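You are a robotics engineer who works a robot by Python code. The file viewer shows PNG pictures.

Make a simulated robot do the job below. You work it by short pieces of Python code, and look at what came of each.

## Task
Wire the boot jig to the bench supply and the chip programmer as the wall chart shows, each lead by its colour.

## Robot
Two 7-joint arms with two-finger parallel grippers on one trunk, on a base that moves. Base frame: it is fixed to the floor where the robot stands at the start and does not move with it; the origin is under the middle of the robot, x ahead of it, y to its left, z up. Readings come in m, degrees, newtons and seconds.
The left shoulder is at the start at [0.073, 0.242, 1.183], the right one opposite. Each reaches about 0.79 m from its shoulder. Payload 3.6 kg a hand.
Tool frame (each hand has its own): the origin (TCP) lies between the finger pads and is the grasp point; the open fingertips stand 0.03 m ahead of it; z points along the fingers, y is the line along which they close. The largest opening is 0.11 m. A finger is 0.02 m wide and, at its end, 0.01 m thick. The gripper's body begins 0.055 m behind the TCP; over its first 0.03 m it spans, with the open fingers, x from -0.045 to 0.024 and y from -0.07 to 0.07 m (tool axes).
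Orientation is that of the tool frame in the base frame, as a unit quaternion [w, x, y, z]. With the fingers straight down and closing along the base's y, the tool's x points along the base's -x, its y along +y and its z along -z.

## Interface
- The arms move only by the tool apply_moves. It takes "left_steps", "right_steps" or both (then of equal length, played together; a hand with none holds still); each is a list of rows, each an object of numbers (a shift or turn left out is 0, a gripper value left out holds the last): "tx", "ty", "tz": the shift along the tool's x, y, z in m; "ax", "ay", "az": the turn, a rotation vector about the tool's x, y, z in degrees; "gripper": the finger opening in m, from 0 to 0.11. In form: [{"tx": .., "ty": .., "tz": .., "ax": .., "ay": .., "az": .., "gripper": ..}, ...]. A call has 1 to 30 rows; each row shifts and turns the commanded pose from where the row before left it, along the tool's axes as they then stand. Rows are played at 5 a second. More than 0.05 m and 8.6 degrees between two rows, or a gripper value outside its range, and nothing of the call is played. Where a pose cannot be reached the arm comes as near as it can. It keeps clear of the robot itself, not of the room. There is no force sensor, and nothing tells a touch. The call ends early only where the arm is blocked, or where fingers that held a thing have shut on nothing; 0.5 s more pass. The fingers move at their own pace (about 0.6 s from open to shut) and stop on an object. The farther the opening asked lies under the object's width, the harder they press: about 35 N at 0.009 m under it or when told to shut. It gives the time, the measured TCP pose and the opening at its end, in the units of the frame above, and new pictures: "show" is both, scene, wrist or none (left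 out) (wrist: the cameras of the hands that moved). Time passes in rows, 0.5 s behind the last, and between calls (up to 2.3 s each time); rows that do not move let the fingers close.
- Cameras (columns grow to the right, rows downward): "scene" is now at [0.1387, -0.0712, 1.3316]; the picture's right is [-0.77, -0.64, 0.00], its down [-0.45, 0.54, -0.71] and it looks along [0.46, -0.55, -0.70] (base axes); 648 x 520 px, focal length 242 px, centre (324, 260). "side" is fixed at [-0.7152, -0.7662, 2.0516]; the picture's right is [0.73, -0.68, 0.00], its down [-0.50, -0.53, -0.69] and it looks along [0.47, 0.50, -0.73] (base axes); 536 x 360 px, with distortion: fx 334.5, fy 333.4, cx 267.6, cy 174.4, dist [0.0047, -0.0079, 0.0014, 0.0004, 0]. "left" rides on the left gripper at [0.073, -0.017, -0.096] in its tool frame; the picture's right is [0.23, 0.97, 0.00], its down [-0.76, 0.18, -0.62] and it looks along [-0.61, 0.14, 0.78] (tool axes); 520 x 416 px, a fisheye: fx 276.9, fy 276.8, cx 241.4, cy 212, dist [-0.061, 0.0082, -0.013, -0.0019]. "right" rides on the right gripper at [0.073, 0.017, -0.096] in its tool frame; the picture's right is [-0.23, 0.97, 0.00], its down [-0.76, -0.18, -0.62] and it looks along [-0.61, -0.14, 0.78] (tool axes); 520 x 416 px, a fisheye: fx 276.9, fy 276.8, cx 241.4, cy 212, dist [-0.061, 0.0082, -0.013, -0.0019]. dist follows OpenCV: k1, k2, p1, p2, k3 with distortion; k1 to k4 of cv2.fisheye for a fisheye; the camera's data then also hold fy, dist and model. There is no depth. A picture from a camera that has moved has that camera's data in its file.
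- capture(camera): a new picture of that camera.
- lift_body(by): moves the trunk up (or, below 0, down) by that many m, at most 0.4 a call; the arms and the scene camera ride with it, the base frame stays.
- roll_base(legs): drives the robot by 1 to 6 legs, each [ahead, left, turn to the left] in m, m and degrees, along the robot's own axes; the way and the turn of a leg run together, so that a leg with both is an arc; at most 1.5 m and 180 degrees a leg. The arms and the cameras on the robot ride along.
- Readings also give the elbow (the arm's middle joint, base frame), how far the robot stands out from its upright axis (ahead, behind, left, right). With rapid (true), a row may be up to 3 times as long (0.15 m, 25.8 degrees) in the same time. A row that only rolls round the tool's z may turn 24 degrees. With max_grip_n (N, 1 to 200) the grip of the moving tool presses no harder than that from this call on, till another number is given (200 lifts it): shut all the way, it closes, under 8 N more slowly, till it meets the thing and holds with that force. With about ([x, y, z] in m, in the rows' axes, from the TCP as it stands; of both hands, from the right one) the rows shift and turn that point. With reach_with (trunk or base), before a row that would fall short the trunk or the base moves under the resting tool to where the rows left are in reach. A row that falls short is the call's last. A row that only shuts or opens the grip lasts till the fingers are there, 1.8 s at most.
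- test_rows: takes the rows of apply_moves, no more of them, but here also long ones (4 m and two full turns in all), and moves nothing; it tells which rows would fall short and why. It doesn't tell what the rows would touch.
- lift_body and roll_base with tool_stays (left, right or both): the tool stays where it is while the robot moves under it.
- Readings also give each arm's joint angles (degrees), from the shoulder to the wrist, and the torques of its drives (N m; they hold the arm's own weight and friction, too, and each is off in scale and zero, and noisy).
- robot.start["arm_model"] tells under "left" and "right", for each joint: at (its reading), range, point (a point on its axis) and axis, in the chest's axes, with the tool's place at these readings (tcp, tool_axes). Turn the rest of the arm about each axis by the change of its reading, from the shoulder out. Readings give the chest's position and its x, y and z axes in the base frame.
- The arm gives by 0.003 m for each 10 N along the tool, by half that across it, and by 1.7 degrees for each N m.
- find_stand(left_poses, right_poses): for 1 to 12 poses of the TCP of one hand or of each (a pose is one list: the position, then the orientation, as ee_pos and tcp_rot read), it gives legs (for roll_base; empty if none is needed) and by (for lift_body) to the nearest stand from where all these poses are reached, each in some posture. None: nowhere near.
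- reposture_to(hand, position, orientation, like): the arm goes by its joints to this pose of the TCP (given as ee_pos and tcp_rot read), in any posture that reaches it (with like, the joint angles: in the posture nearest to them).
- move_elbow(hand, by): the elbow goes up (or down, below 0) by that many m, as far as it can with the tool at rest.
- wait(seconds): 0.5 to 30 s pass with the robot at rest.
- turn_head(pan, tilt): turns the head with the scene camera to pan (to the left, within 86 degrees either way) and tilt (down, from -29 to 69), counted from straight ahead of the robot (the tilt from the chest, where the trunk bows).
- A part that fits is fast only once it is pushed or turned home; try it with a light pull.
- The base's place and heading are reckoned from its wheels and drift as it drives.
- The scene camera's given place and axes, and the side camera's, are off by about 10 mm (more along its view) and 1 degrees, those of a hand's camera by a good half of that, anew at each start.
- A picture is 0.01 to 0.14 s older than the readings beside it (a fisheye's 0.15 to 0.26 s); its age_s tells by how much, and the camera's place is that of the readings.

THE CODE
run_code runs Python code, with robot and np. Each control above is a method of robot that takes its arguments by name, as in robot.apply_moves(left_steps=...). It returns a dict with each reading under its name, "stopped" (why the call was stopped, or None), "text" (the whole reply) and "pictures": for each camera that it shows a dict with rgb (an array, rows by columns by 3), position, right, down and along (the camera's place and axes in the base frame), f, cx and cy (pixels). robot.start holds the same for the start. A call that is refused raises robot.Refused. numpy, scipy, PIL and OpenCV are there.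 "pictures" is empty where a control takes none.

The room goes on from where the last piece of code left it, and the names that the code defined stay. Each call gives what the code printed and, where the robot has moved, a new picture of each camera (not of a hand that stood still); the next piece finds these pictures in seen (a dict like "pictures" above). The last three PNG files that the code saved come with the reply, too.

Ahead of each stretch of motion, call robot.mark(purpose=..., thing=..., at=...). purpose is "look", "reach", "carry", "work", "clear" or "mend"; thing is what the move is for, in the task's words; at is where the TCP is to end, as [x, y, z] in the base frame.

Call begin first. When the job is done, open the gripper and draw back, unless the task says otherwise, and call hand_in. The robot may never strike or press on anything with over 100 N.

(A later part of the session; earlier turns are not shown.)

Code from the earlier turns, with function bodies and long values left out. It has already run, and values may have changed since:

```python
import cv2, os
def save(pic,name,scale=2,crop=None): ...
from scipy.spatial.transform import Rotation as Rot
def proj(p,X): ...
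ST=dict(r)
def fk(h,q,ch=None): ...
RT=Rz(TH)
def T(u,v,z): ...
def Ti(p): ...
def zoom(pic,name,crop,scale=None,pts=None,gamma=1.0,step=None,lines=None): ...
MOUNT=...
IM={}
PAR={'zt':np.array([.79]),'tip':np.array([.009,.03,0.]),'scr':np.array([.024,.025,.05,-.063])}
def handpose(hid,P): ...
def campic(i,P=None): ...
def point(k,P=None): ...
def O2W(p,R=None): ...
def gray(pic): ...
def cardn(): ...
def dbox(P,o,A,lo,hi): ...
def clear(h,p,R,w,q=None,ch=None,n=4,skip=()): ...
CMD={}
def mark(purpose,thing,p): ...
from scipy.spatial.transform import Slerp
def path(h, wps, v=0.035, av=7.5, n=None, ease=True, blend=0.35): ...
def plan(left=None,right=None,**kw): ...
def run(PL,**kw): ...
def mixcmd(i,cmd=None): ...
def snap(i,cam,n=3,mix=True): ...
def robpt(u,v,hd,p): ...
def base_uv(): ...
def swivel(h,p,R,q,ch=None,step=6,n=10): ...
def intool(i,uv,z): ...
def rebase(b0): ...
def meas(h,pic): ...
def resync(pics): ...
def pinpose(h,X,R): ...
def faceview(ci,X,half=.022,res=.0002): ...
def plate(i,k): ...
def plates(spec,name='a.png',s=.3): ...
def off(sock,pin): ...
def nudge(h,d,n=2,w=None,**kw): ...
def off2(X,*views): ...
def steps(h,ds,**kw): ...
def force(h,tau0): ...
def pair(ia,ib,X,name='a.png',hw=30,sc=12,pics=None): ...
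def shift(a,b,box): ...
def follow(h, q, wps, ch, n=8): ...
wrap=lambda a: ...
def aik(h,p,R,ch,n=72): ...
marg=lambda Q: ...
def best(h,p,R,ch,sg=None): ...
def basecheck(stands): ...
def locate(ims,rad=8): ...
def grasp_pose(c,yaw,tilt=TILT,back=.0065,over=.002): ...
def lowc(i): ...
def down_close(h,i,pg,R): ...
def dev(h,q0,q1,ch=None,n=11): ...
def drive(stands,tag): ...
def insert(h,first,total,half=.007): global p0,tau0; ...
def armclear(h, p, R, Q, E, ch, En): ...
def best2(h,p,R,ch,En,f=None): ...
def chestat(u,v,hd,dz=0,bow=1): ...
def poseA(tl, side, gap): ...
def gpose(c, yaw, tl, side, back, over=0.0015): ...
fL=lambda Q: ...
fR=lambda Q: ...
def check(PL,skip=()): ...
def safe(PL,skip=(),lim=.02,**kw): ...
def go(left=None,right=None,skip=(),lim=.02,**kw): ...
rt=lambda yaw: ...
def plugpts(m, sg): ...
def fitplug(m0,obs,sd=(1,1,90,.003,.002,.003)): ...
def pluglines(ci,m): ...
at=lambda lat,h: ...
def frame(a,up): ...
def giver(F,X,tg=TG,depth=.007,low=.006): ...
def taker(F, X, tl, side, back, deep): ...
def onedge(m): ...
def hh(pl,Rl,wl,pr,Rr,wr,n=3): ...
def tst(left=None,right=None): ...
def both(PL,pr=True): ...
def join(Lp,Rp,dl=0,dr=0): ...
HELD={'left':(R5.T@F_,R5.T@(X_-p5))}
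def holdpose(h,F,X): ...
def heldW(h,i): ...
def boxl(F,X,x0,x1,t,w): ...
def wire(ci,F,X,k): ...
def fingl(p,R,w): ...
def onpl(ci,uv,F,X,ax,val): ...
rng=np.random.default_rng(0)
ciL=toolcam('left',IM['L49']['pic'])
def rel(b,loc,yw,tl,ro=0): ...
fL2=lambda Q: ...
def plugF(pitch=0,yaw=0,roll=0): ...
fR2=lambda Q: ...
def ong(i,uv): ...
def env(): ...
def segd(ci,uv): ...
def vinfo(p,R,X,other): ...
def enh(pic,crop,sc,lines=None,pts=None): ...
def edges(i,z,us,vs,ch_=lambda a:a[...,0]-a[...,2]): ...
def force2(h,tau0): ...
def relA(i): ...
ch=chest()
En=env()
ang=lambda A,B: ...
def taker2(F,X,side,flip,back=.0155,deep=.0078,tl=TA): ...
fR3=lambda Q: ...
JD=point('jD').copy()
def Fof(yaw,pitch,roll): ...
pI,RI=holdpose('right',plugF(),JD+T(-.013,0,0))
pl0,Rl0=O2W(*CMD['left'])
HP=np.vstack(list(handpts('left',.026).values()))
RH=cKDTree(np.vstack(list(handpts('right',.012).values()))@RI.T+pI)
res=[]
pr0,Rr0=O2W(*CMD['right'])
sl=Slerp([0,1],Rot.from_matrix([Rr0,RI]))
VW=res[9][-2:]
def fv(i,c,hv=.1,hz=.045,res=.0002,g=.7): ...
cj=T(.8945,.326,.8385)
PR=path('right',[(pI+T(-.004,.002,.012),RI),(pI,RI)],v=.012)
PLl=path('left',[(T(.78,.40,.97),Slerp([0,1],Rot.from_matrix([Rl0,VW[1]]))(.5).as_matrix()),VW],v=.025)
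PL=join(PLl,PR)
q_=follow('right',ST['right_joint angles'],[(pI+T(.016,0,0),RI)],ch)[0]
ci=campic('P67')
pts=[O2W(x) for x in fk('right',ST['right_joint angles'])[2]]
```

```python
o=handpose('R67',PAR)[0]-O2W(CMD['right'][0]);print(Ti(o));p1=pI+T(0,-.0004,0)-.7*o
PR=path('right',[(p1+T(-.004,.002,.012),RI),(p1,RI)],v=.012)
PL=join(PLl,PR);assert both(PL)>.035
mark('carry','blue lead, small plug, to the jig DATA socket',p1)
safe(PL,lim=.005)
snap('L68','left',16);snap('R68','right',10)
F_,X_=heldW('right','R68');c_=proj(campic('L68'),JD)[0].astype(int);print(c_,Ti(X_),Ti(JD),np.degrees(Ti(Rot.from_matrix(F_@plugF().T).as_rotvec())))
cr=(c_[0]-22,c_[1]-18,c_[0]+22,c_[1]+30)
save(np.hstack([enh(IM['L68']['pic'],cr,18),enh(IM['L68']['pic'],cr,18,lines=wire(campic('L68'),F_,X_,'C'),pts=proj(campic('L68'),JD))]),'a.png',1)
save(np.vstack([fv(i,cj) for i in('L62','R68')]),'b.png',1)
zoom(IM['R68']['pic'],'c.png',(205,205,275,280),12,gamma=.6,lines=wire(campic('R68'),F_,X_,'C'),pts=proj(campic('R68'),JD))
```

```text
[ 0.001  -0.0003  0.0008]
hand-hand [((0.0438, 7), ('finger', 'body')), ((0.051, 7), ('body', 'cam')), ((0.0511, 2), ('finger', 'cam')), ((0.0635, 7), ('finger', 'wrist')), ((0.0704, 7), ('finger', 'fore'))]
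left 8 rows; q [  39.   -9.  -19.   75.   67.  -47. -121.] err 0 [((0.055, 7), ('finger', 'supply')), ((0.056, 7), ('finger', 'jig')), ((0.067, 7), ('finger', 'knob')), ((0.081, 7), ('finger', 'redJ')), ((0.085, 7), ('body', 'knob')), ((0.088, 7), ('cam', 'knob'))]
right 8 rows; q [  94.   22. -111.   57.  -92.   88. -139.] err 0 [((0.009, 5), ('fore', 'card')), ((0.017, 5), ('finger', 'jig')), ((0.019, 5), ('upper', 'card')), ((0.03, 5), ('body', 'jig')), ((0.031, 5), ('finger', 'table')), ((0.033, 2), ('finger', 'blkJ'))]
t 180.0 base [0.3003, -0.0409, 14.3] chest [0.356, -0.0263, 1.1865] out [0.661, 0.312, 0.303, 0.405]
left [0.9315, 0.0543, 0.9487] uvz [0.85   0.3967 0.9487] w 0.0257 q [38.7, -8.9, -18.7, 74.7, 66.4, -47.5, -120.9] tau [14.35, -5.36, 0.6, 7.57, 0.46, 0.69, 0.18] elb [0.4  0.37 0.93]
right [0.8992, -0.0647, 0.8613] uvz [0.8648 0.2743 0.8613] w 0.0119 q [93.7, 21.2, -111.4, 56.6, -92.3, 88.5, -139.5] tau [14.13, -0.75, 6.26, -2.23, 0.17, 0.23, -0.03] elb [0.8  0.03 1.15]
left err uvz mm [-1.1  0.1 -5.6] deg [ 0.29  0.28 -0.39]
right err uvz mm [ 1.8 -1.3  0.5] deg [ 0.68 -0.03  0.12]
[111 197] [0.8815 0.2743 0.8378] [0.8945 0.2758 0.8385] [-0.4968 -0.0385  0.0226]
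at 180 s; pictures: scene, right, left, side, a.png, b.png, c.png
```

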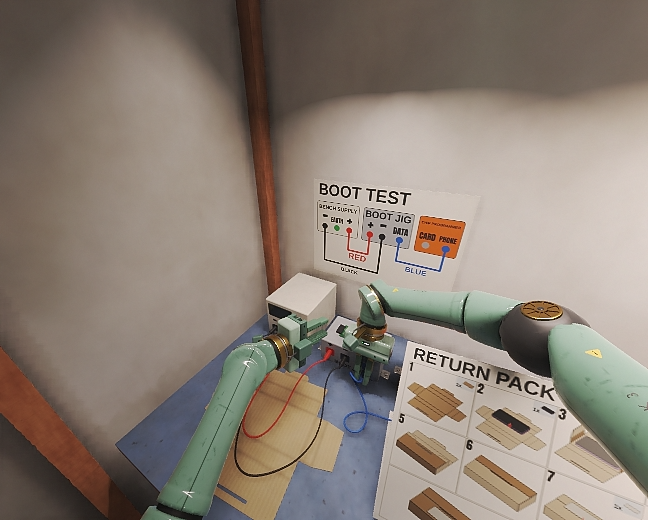

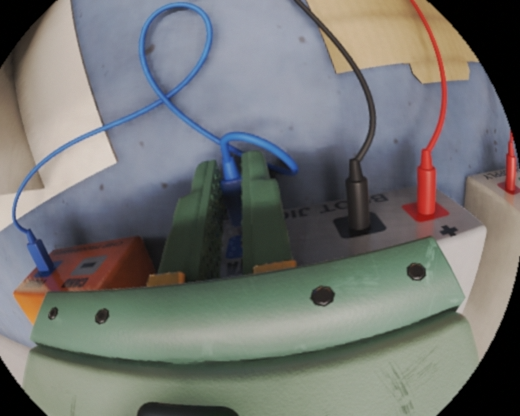

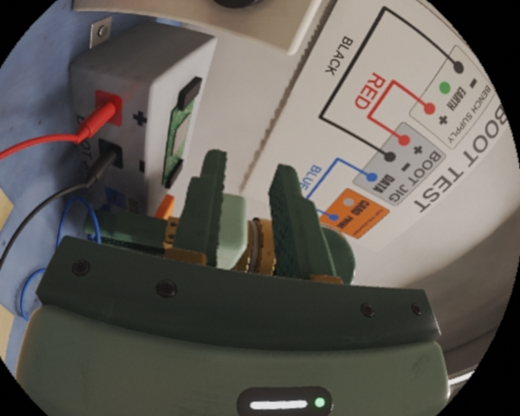

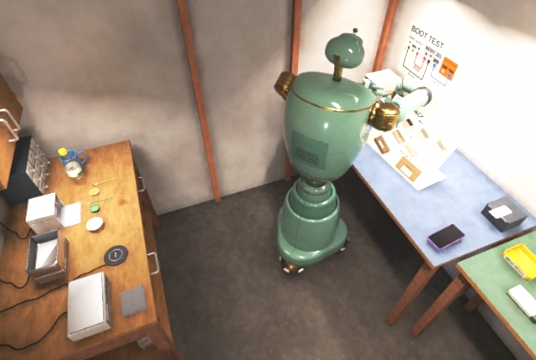

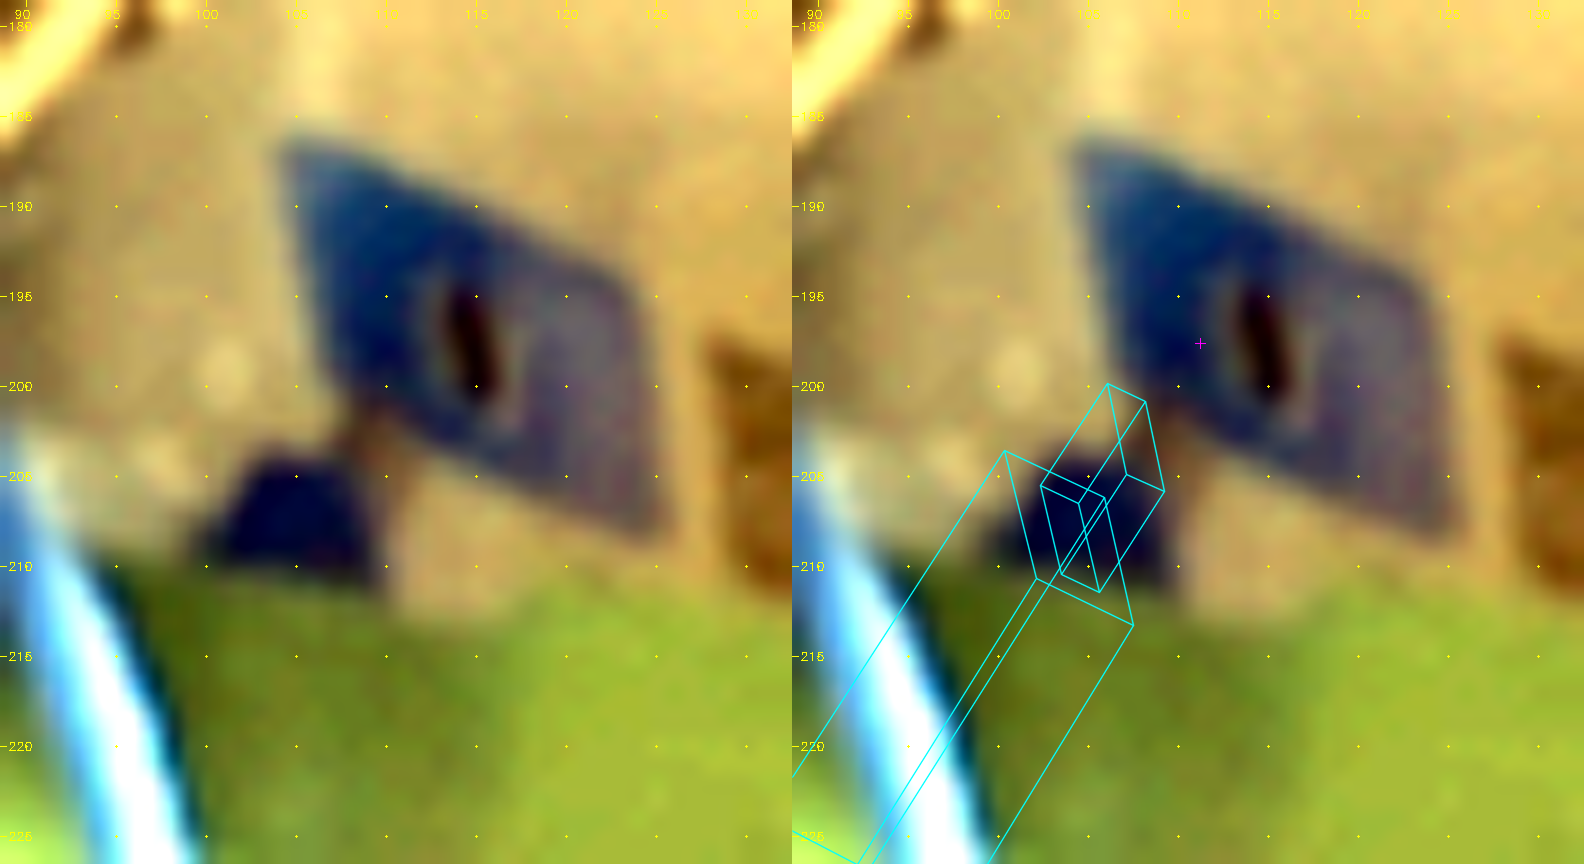

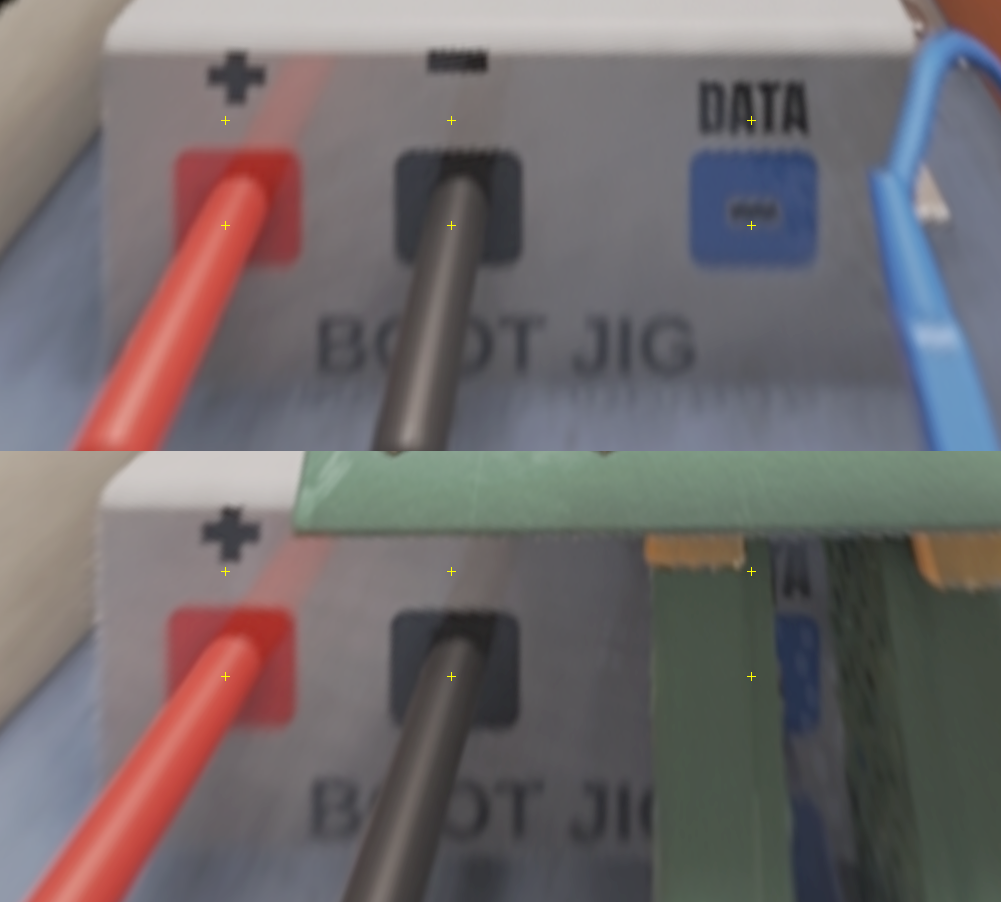

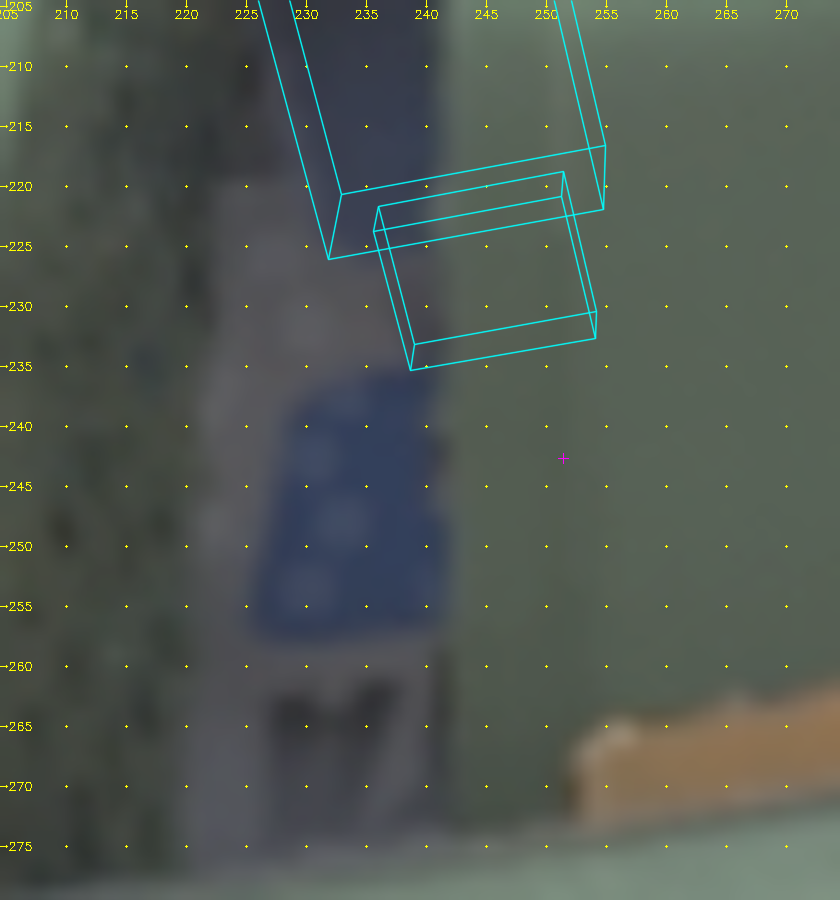

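```python
ci=campic('R68');dd=off2(JD,('R68',proj(ci,JD+T(0,-.001,.0001))[0],proj(ci,JD)[0]),('L68',(.6,.6),np.zeros(2)));e=Ti(JD+dd-X_) if False else Ti(JD-X_)+dd;print(e*1000)
assert abs(e[1])<.003 and abs(e[2])<.003
tauC=np.array(ST['right_joint torques'])
mark('work','blue lead, small plug, into DATA',pI+T(.013,0,0))
steps('right',[(.002,e[1],e[2]),(e[0]-.007-.0008-.002,0,0)]);force2('right',tauC)
snap('L69','left',20);snap('R69','right',10)
F_,X_=heldW('right','R69');print(Ti(X_))
s_=np.array([114.7,197.8])+shift(IM['L68']['pic'],IM['L69']['pic'],(95,135,135,192))[0];print(s_);o_=s_-proj(campic('L69'),JD)[0]
cr=(96,184,130,216)
save(np.hstack([enh(IM['L69']['pic'],cr,23),enh(IM['L69']['pic'],cr,23,lines=[l+o_ for l in wire(campic('L69'),plugF(),JD+T(-.008,0,0),'C')],pts=s_)]),'a.png',1)
save(np.vstack([fv(i,cj) for i in('R68','R69')]),'b.png',1)
```

```text
socket - pin uvz mm [-0.06 -0.94  0.37] res px [ 0.07  0.14 -0.23  0.17] sd(.4px) [0.32 0.24 0.46]
[12.9031  0.4974  1.1132]
t 180.7 base [0.3003, -0.0409, 14.3] chest [0.356, -0.0263, 1.1865] out [0.663, 0.312, 0.303, 0.402]
left [0.9313, 0.0541, 0.9487] uvz [0.8499 0.3964 0.9487] w 0.0257 q [38.6, -9.0, -18.7, 74.9, 66.2, -47.5, -120.8] tau [13.78, -4.52, 0.13, 7.18, 0.47, 0.65, 0.12] elb [0.4  0.37 0.93]
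right [0.9023, -0.0645, 0.8607] uvz [0.8676 0.2756 0.8607] w 0.0119 q [93.8, 20.7, -111.5, 55.1, -92.1, 89.2, -140.7] tau [13.98, -0.82, 6.11, -2.3, 0.21, 0.27, -0.04] elb [0.8  0.03 1.15]
right err uvz mm [-0.5 -0.5 -1.2] deg [ 0.68 -0.03  0.12]
force by hand, uvz N [ 0.   0.  -0.3]
[0.8858 0.2756 0.8391]
[114.25 197.63]
at 181 s; pictures: scene, right, side, a.png, b.png
```

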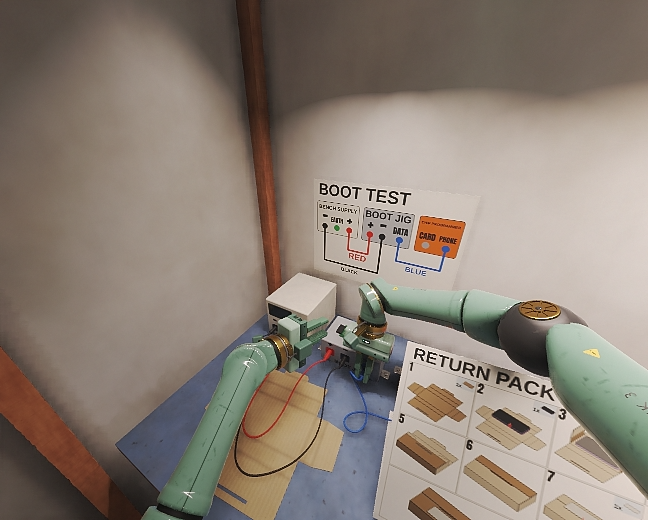

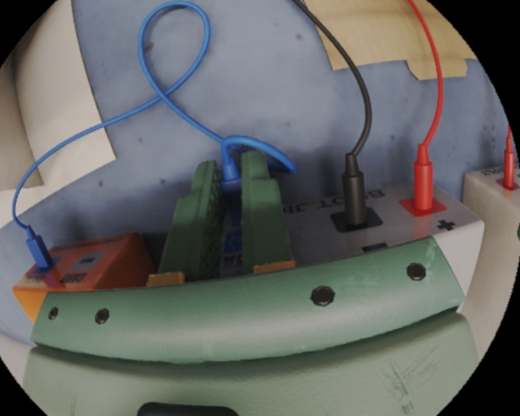

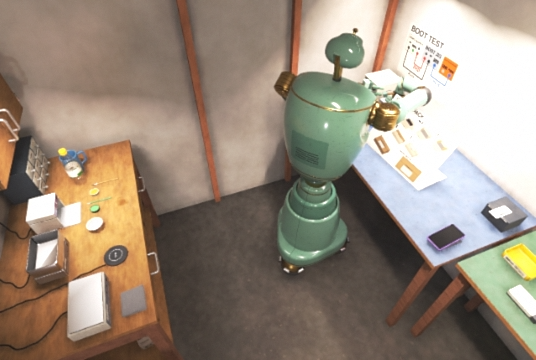

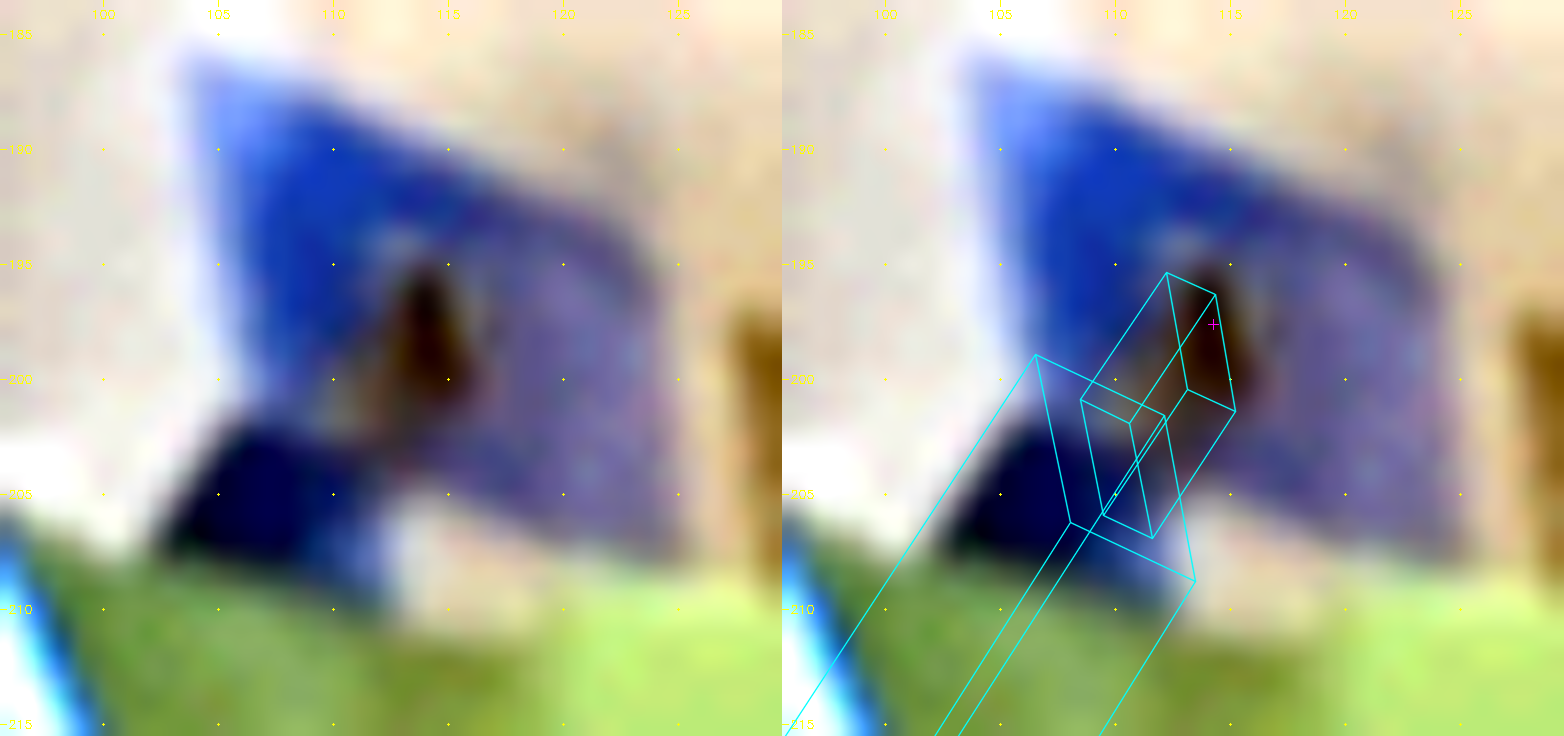

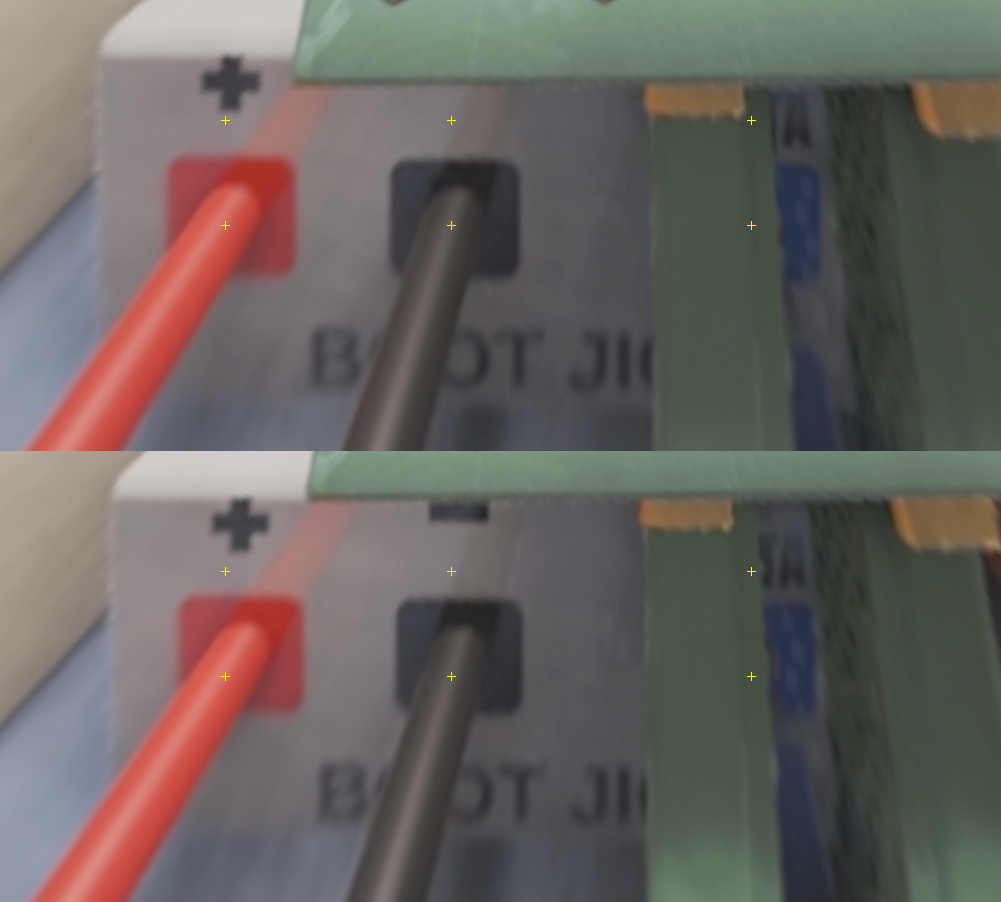

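```python
def relC(i,ref='R69',base=np.array([10.4,.3,-.3])):
    # shift of the camera against the jig's face since the reference picture, from the printed marks
    pats=[(.381,.8685,.009,.008),(.388,.8385,.01,.016),(.327,.8385,.008,.016),(.306,.812,.008,.008),(.355,.812,.012,.008)];A=[];b=[]
    ca,cb=campic(ref),campic(i)
    for v,z,hv,hz in pats:
        c=T(.8945,v,z);a_=gray({'rgb':fv0(ca,c,hv,hz)});b_=gray({'rgb':fv0(cb,c,hv+.006,hz+.01)});s=cv2.matchTemplate(b_,a_,cv2.TM_CCOEFF_NORMED);y,x=np.unravel_index(s.argmax(),s.shape)
        if s.max()<.75:continue
        r=Ti(c-cb['position']);A+=[[-r[1]/r[0],1,0],[-.5*r[2]/r[0],0,.5]];b+=[(30-x)*.0002,.5*(50-y)*.0002]
    x=np.linalg.lstsq(np.array(A),np.array(b),rcond=None)[0];print(i,len(b)//2,'socket-plug uvz mm',(base+1000*(x-Ti(heldW('right',i)[1]-heldW('right',ref)[1]))).round(2))
def fv0(ci,c,hv,hz,res=.0002):
    V,Zz=np.meshgrid(np.arange(hv,-hv-1e-9,-res),np.arange(hz,-hz-1e-9,-res));uv=proj(ci,c+np.c_[np.zeros(V.size),V.ravel(),Zz.ravel()]@RT.T).astype(np.float32).reshape(*V.shape,2)
    return cv2.remap(ci['rgb'],uv[...,0],uv[...,1],cv2.INTER_CUBIC)
def showC(i,gap):
    s_=np.array([114.7,197.8])+shift(IM['L68']['pic'],IM[i]['pic'],(95,135,135,192))[0];o_=s_-proj(campic(i),JD)[0]
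    save(np.hstack([enh(IM[i]['pic'],cr,23),enh(IM[i]['pic'],cr,23,lines=[l+o_ for l in wire(campic(i),plugF(),JD+T(-gap,0,0),'C')[:6]],pts=s_)]),'a.png',1)
relC('R68')
steps('right',[(.002,.0003,-.0003),(.003,0,0),(.003,0,0)]);force2('right',tauC)
snap('L70','left',20);snap('R70','right',10);relC('R70');showC('L70',.004)
save(np.hstack([enh(IM[i]['pic'],(215,205,250,260),15) for i in('R69','R70')]),'b.png',1)
```

```text
R68 5 socket-plug uvz mm [12.72  1.33  1.89]
t 181.6 base [0.3002, -0.0409, 14.3] chest [0.3547, -0.0255, 1.1858] out [0.669, 0.312, 0.303, 0.396]
left [0.9303, 0.0542, 0.9493] uvz [0.8489 0.3962 0.9493] w 0.0257 q [38.6, -9.0, -18.7, 74.9, 66.2, -47.5, -120.8] tau [14.61, -4.58, 1.03, 7.02, 0.56, 0.68, 0.21] elb [0.4  0.37 0.93]
right [0.9073, -0.0664, 0.8613] uvz [0.8729 0.2758 0.8613] w 0.0119 q [93.3, 19.8, -111.5, 52.0, -91.4, 90.4, -143.6] tau [15.96, 2.77, 4.95, -6.01, -1.25, -1.2, 0.01] elb [0.79 0.04 1.14]
right err uvz mm [-3.2 -0.7 -0.3] deg [0.71 0.68 0.03]
force by hand, uvz N [10.3  0.3 -2.1]
R70 5 socket-plug uvz mm [4.72 0.31 0.05]
at 182 s; pictures: scene, right, side, a.png, b.png
```

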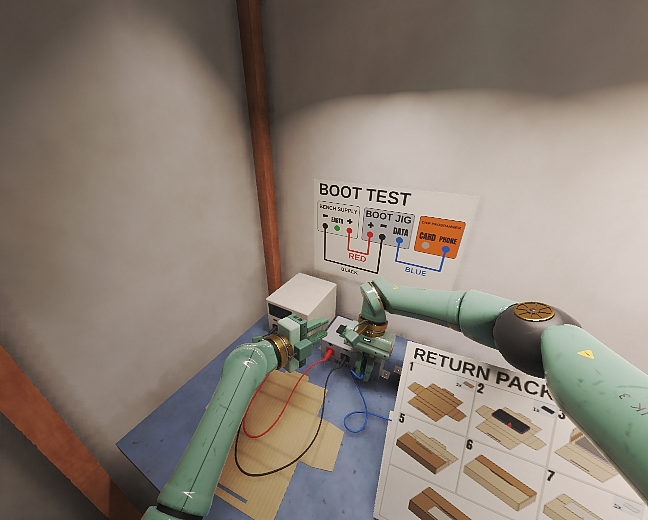

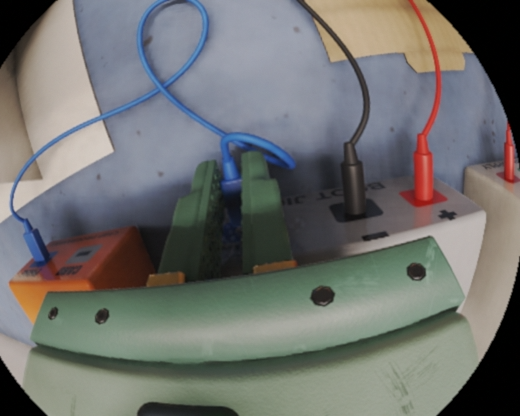

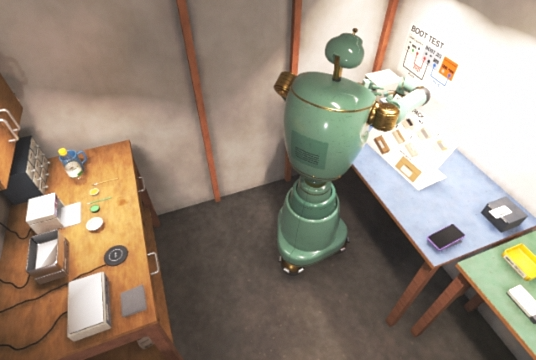

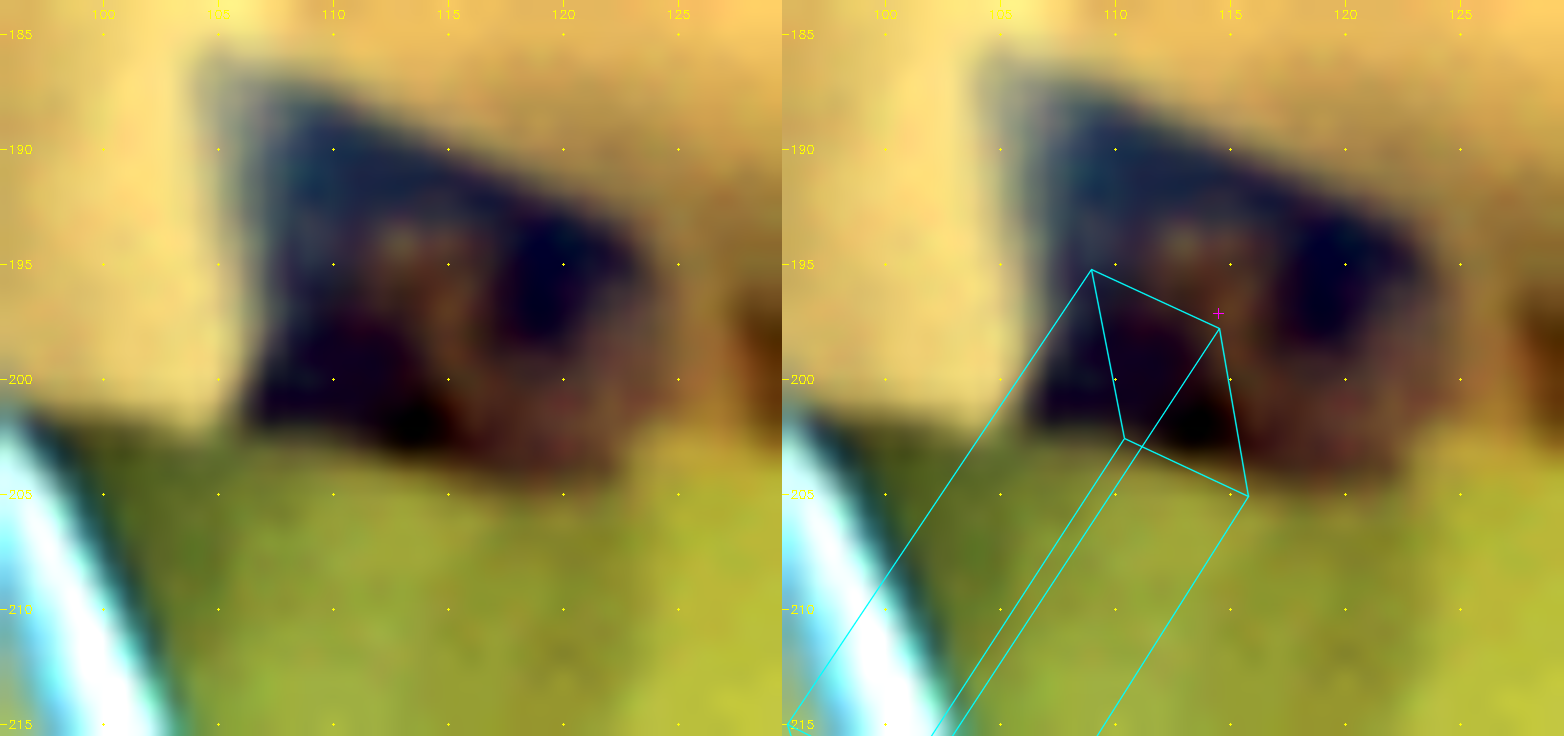

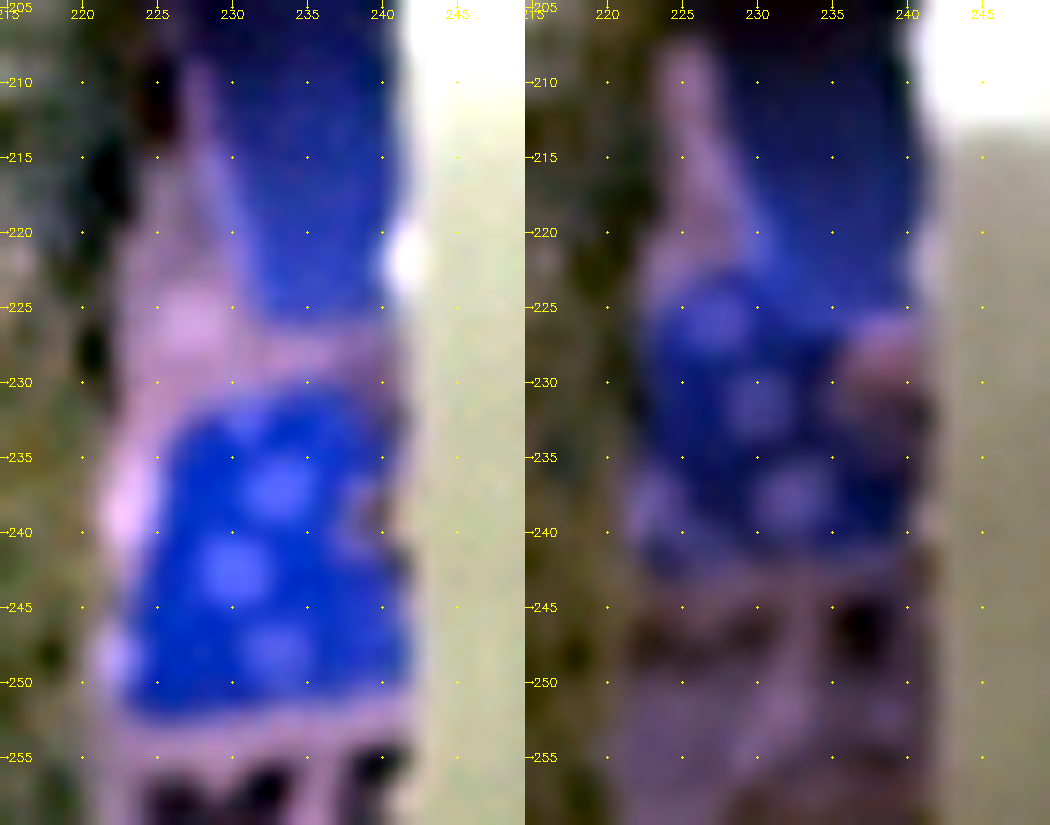

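```python
p0=np.array(ST['right_ee_pos'])
steps('right',[(.002,0,0),(.002,0,0)]);force2('right',tauC)
snap('R71','right',10);relC('R71')
t,R,pts,ax=fk('right',ST['right_joint angles']);f_=Ti(np.linalg.lstsq(np.cross(ax,t+R@HELD['right'][1]-pts),np.array(ST['right_joint torques'])-tauC,rcond=None)[0])
if f_[0]<17:
    steps('right',[(.002,0,0),(.002,0,0)]);force2('right',tauC)
snap('L72','left',20);snap('R72','right',10);relC('R72');showC('L72',.0)
save(np.hstack([enh(IM[i]['pic'],(215,205,250,260),15) for i in('R70','R71','R72')]),'b.png',1)
print('in hand',shift(IM['R69']['pic'],IM['R72']['pic'],(220,165,240,190)))
```

```text
t 182.3 base [0.3003, -0.0409, 14.3] chest [0.3549, -0.0255, 1.1858] out [0.671, 0.312, 0.303, 0.395]
left [0.9304, 0.0541, 0.9493] uvz [0.8491 0.3961 0.9493] w 0.0257 q [38.6, -9.0, -18.7, 74.9, 66.2, -47.5, -120.7] tau [14.28, -5.06, 0.27, 6.48, 0.5, 0.71, 0.19] elb [0.4  0.37 0.93]
right [0.9098, -0.0694, 0.8626] uvz [0.8764 0.2739 0.8626] w 0.0119 q [93.2, 19.5, -111.5, 50.7, -91.1, 90.8, -144.9] tau [16.25, 3.06, 4.5, -7.28, -1.52, -1.17, 0.01] elb [0.8  0.04 1.14]
right err uvz mm [-3.7 -2.5  1. ] deg [ 0.51  0.71 -0.13]
force by hand, uvz N [12.5  0.7 -2.9]
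R71 5 socket-plug uvz mm [ 1.79  0.77 -0.16]
t 183.1 base [0.3001, -0.0409, 14.3] chest [0.3541, -0.0257, 1.1861] out [0.673, 0.312, 0.304, 0.39]
left [0.93, 0.0547, 0.9497] uvz [0.8485 0.3965 0.9497] w 0.0257 q [38.6, -9.0, -18.7, 74.9, 66.2, -47.5, -120.8] tau [14.56, -5.47, 0.61, 7.5, 0.51, 0.64, 0.1] elb [0.4  0.37 0.93]
right [0.9103, -0.0693, 0.8628] uvz [0.8768 0.2742 0.8628] w 0.0119 q [92.9, 18.8, -111.5, 48.9, -90.7, 91.8, -146.3] tau [18.41, 4.29, 4.34, -10.38, -2.54, -3.38, -0.07] elb [0.79 0.04 1.14]
right err uvz mm [-7.3 -2.2  1.2] deg [0.58 1.17 0.01]
force by hand, uvz N [22.9  6.7 -6.6]
R72 5 socket-plug uvz mm [ 1.25  0.75 -0.24]
in hand (array([-0.21,  0.46]), 0.85)
at 183 s; pictures: scene, right, side, a.png, b.png
```

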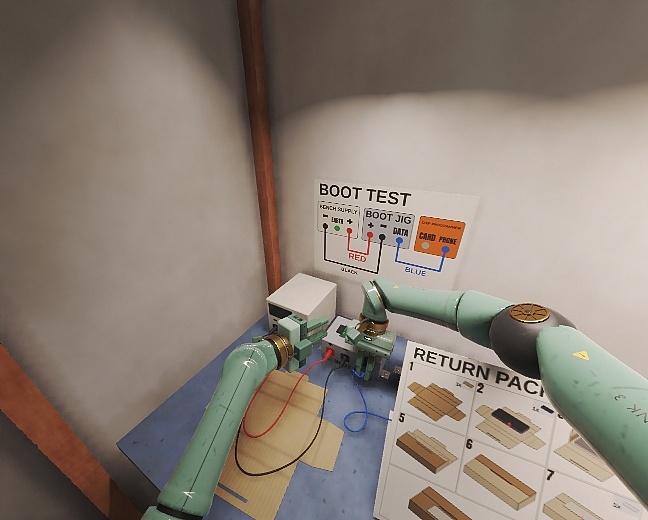

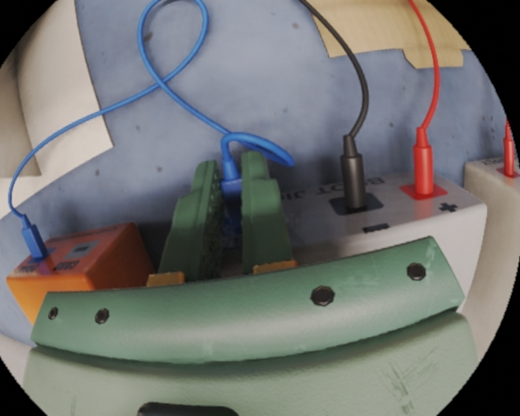

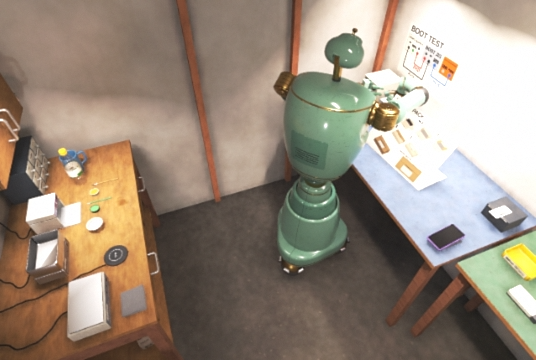

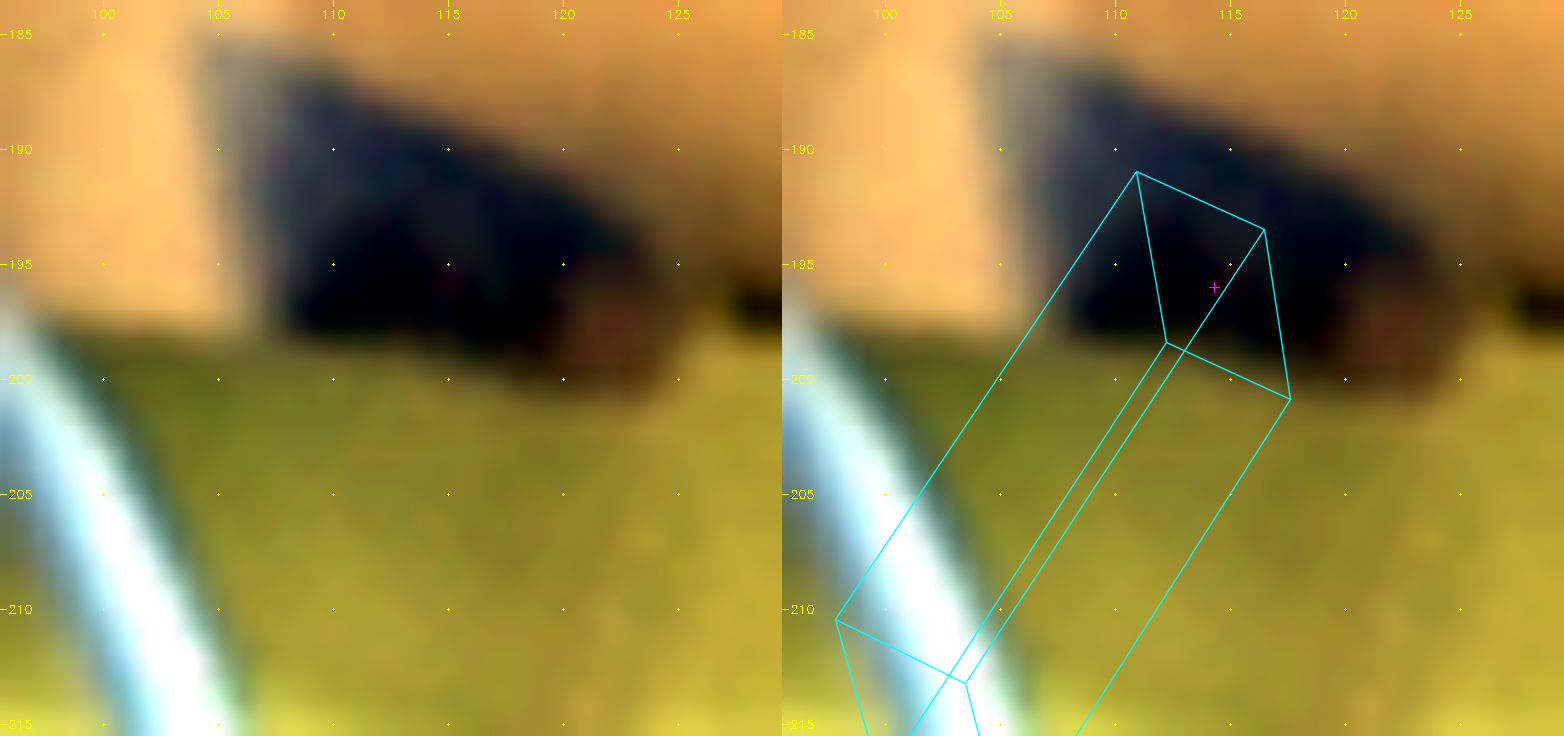

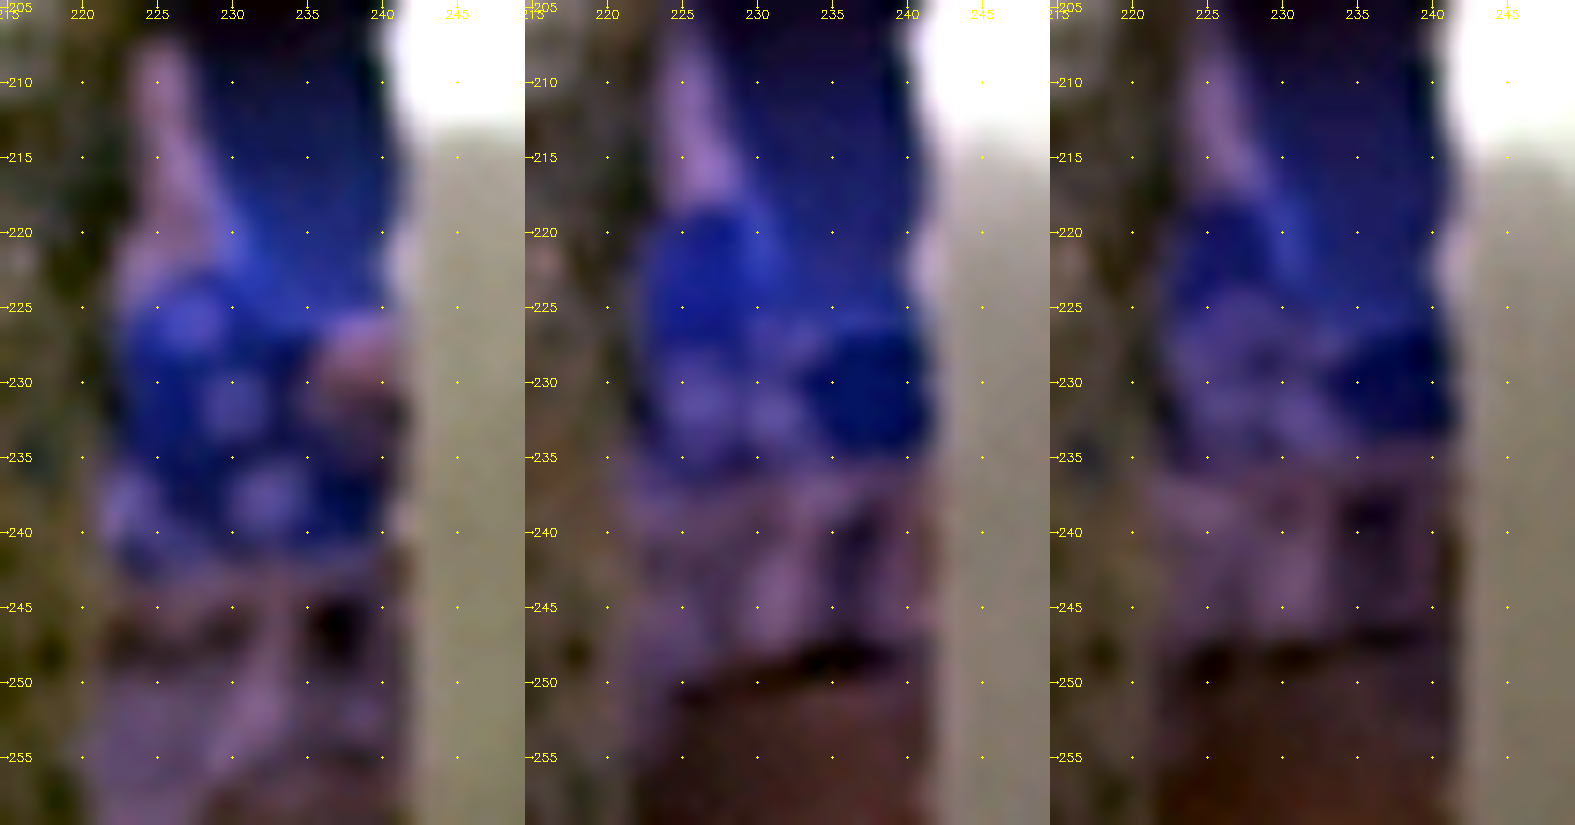

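```python
mark('work','blue lead, small plug: light pull',O2W(CMD['right'][0])+T(-.0087,0,0))
steps('right',[(-.004,0,0),(-.0033,0,0),(-.0014,0,0)]);force2('right',tauC)
snap('L73','left',12);snap('R73','right',10);relC('R73');showC('L73',.0)
save(np.hstack([enh(IM[i]['pic'],(215,205,250,260),15) for i in('R71','R72','R73')]),'b.png',1)
print('in hand',shift(IM['R69']['pic'],IM['R73']['pic'],(220,165,240,190)))
```

```text
t 183.8 base [0.3005, -0.041, 14.3] chest [0.3559, -0.0268, 1.1854] out [0.67, 0.312, 0.303, 0.397]
left [0.9306, 0.0533, 0.9495] uvz [0.8495 0.3954 0.9495] w 0.0257 q [38.6, -9.0, -18.7, 74.8, 66.2, -47.5, -120.8] tau [14.3, -4.29, 0.99, 7.42, 0.55, 0.67, 0.23] elb [0.4  0.37 0.93]
right [0.9099, -0.0691, 0.8624] uvz [0.8763 0.2742 0.8624] w 0.0119 q [93.4, 19.8, -111.5, 51.8, -91.6, 90.2, -143.5] tau [15.46, 0.35, 5.65, -2.91, -0.19, -0.17, 0.0] elb [0.79 0.04 1.14]
right err uvz mm [ 1.  -2.2  0.8] deg [0.58 0.1  0.22]
force by hand, uvz N [ 2.2 -0.9  1.3]
R73 5 socket-plug uvz mm [1.14 0.43 0.01]
in hand (array([-0.07,  0.19]), 0.96)
at 184 s; pictures: scene, side, a.png, b.png
```

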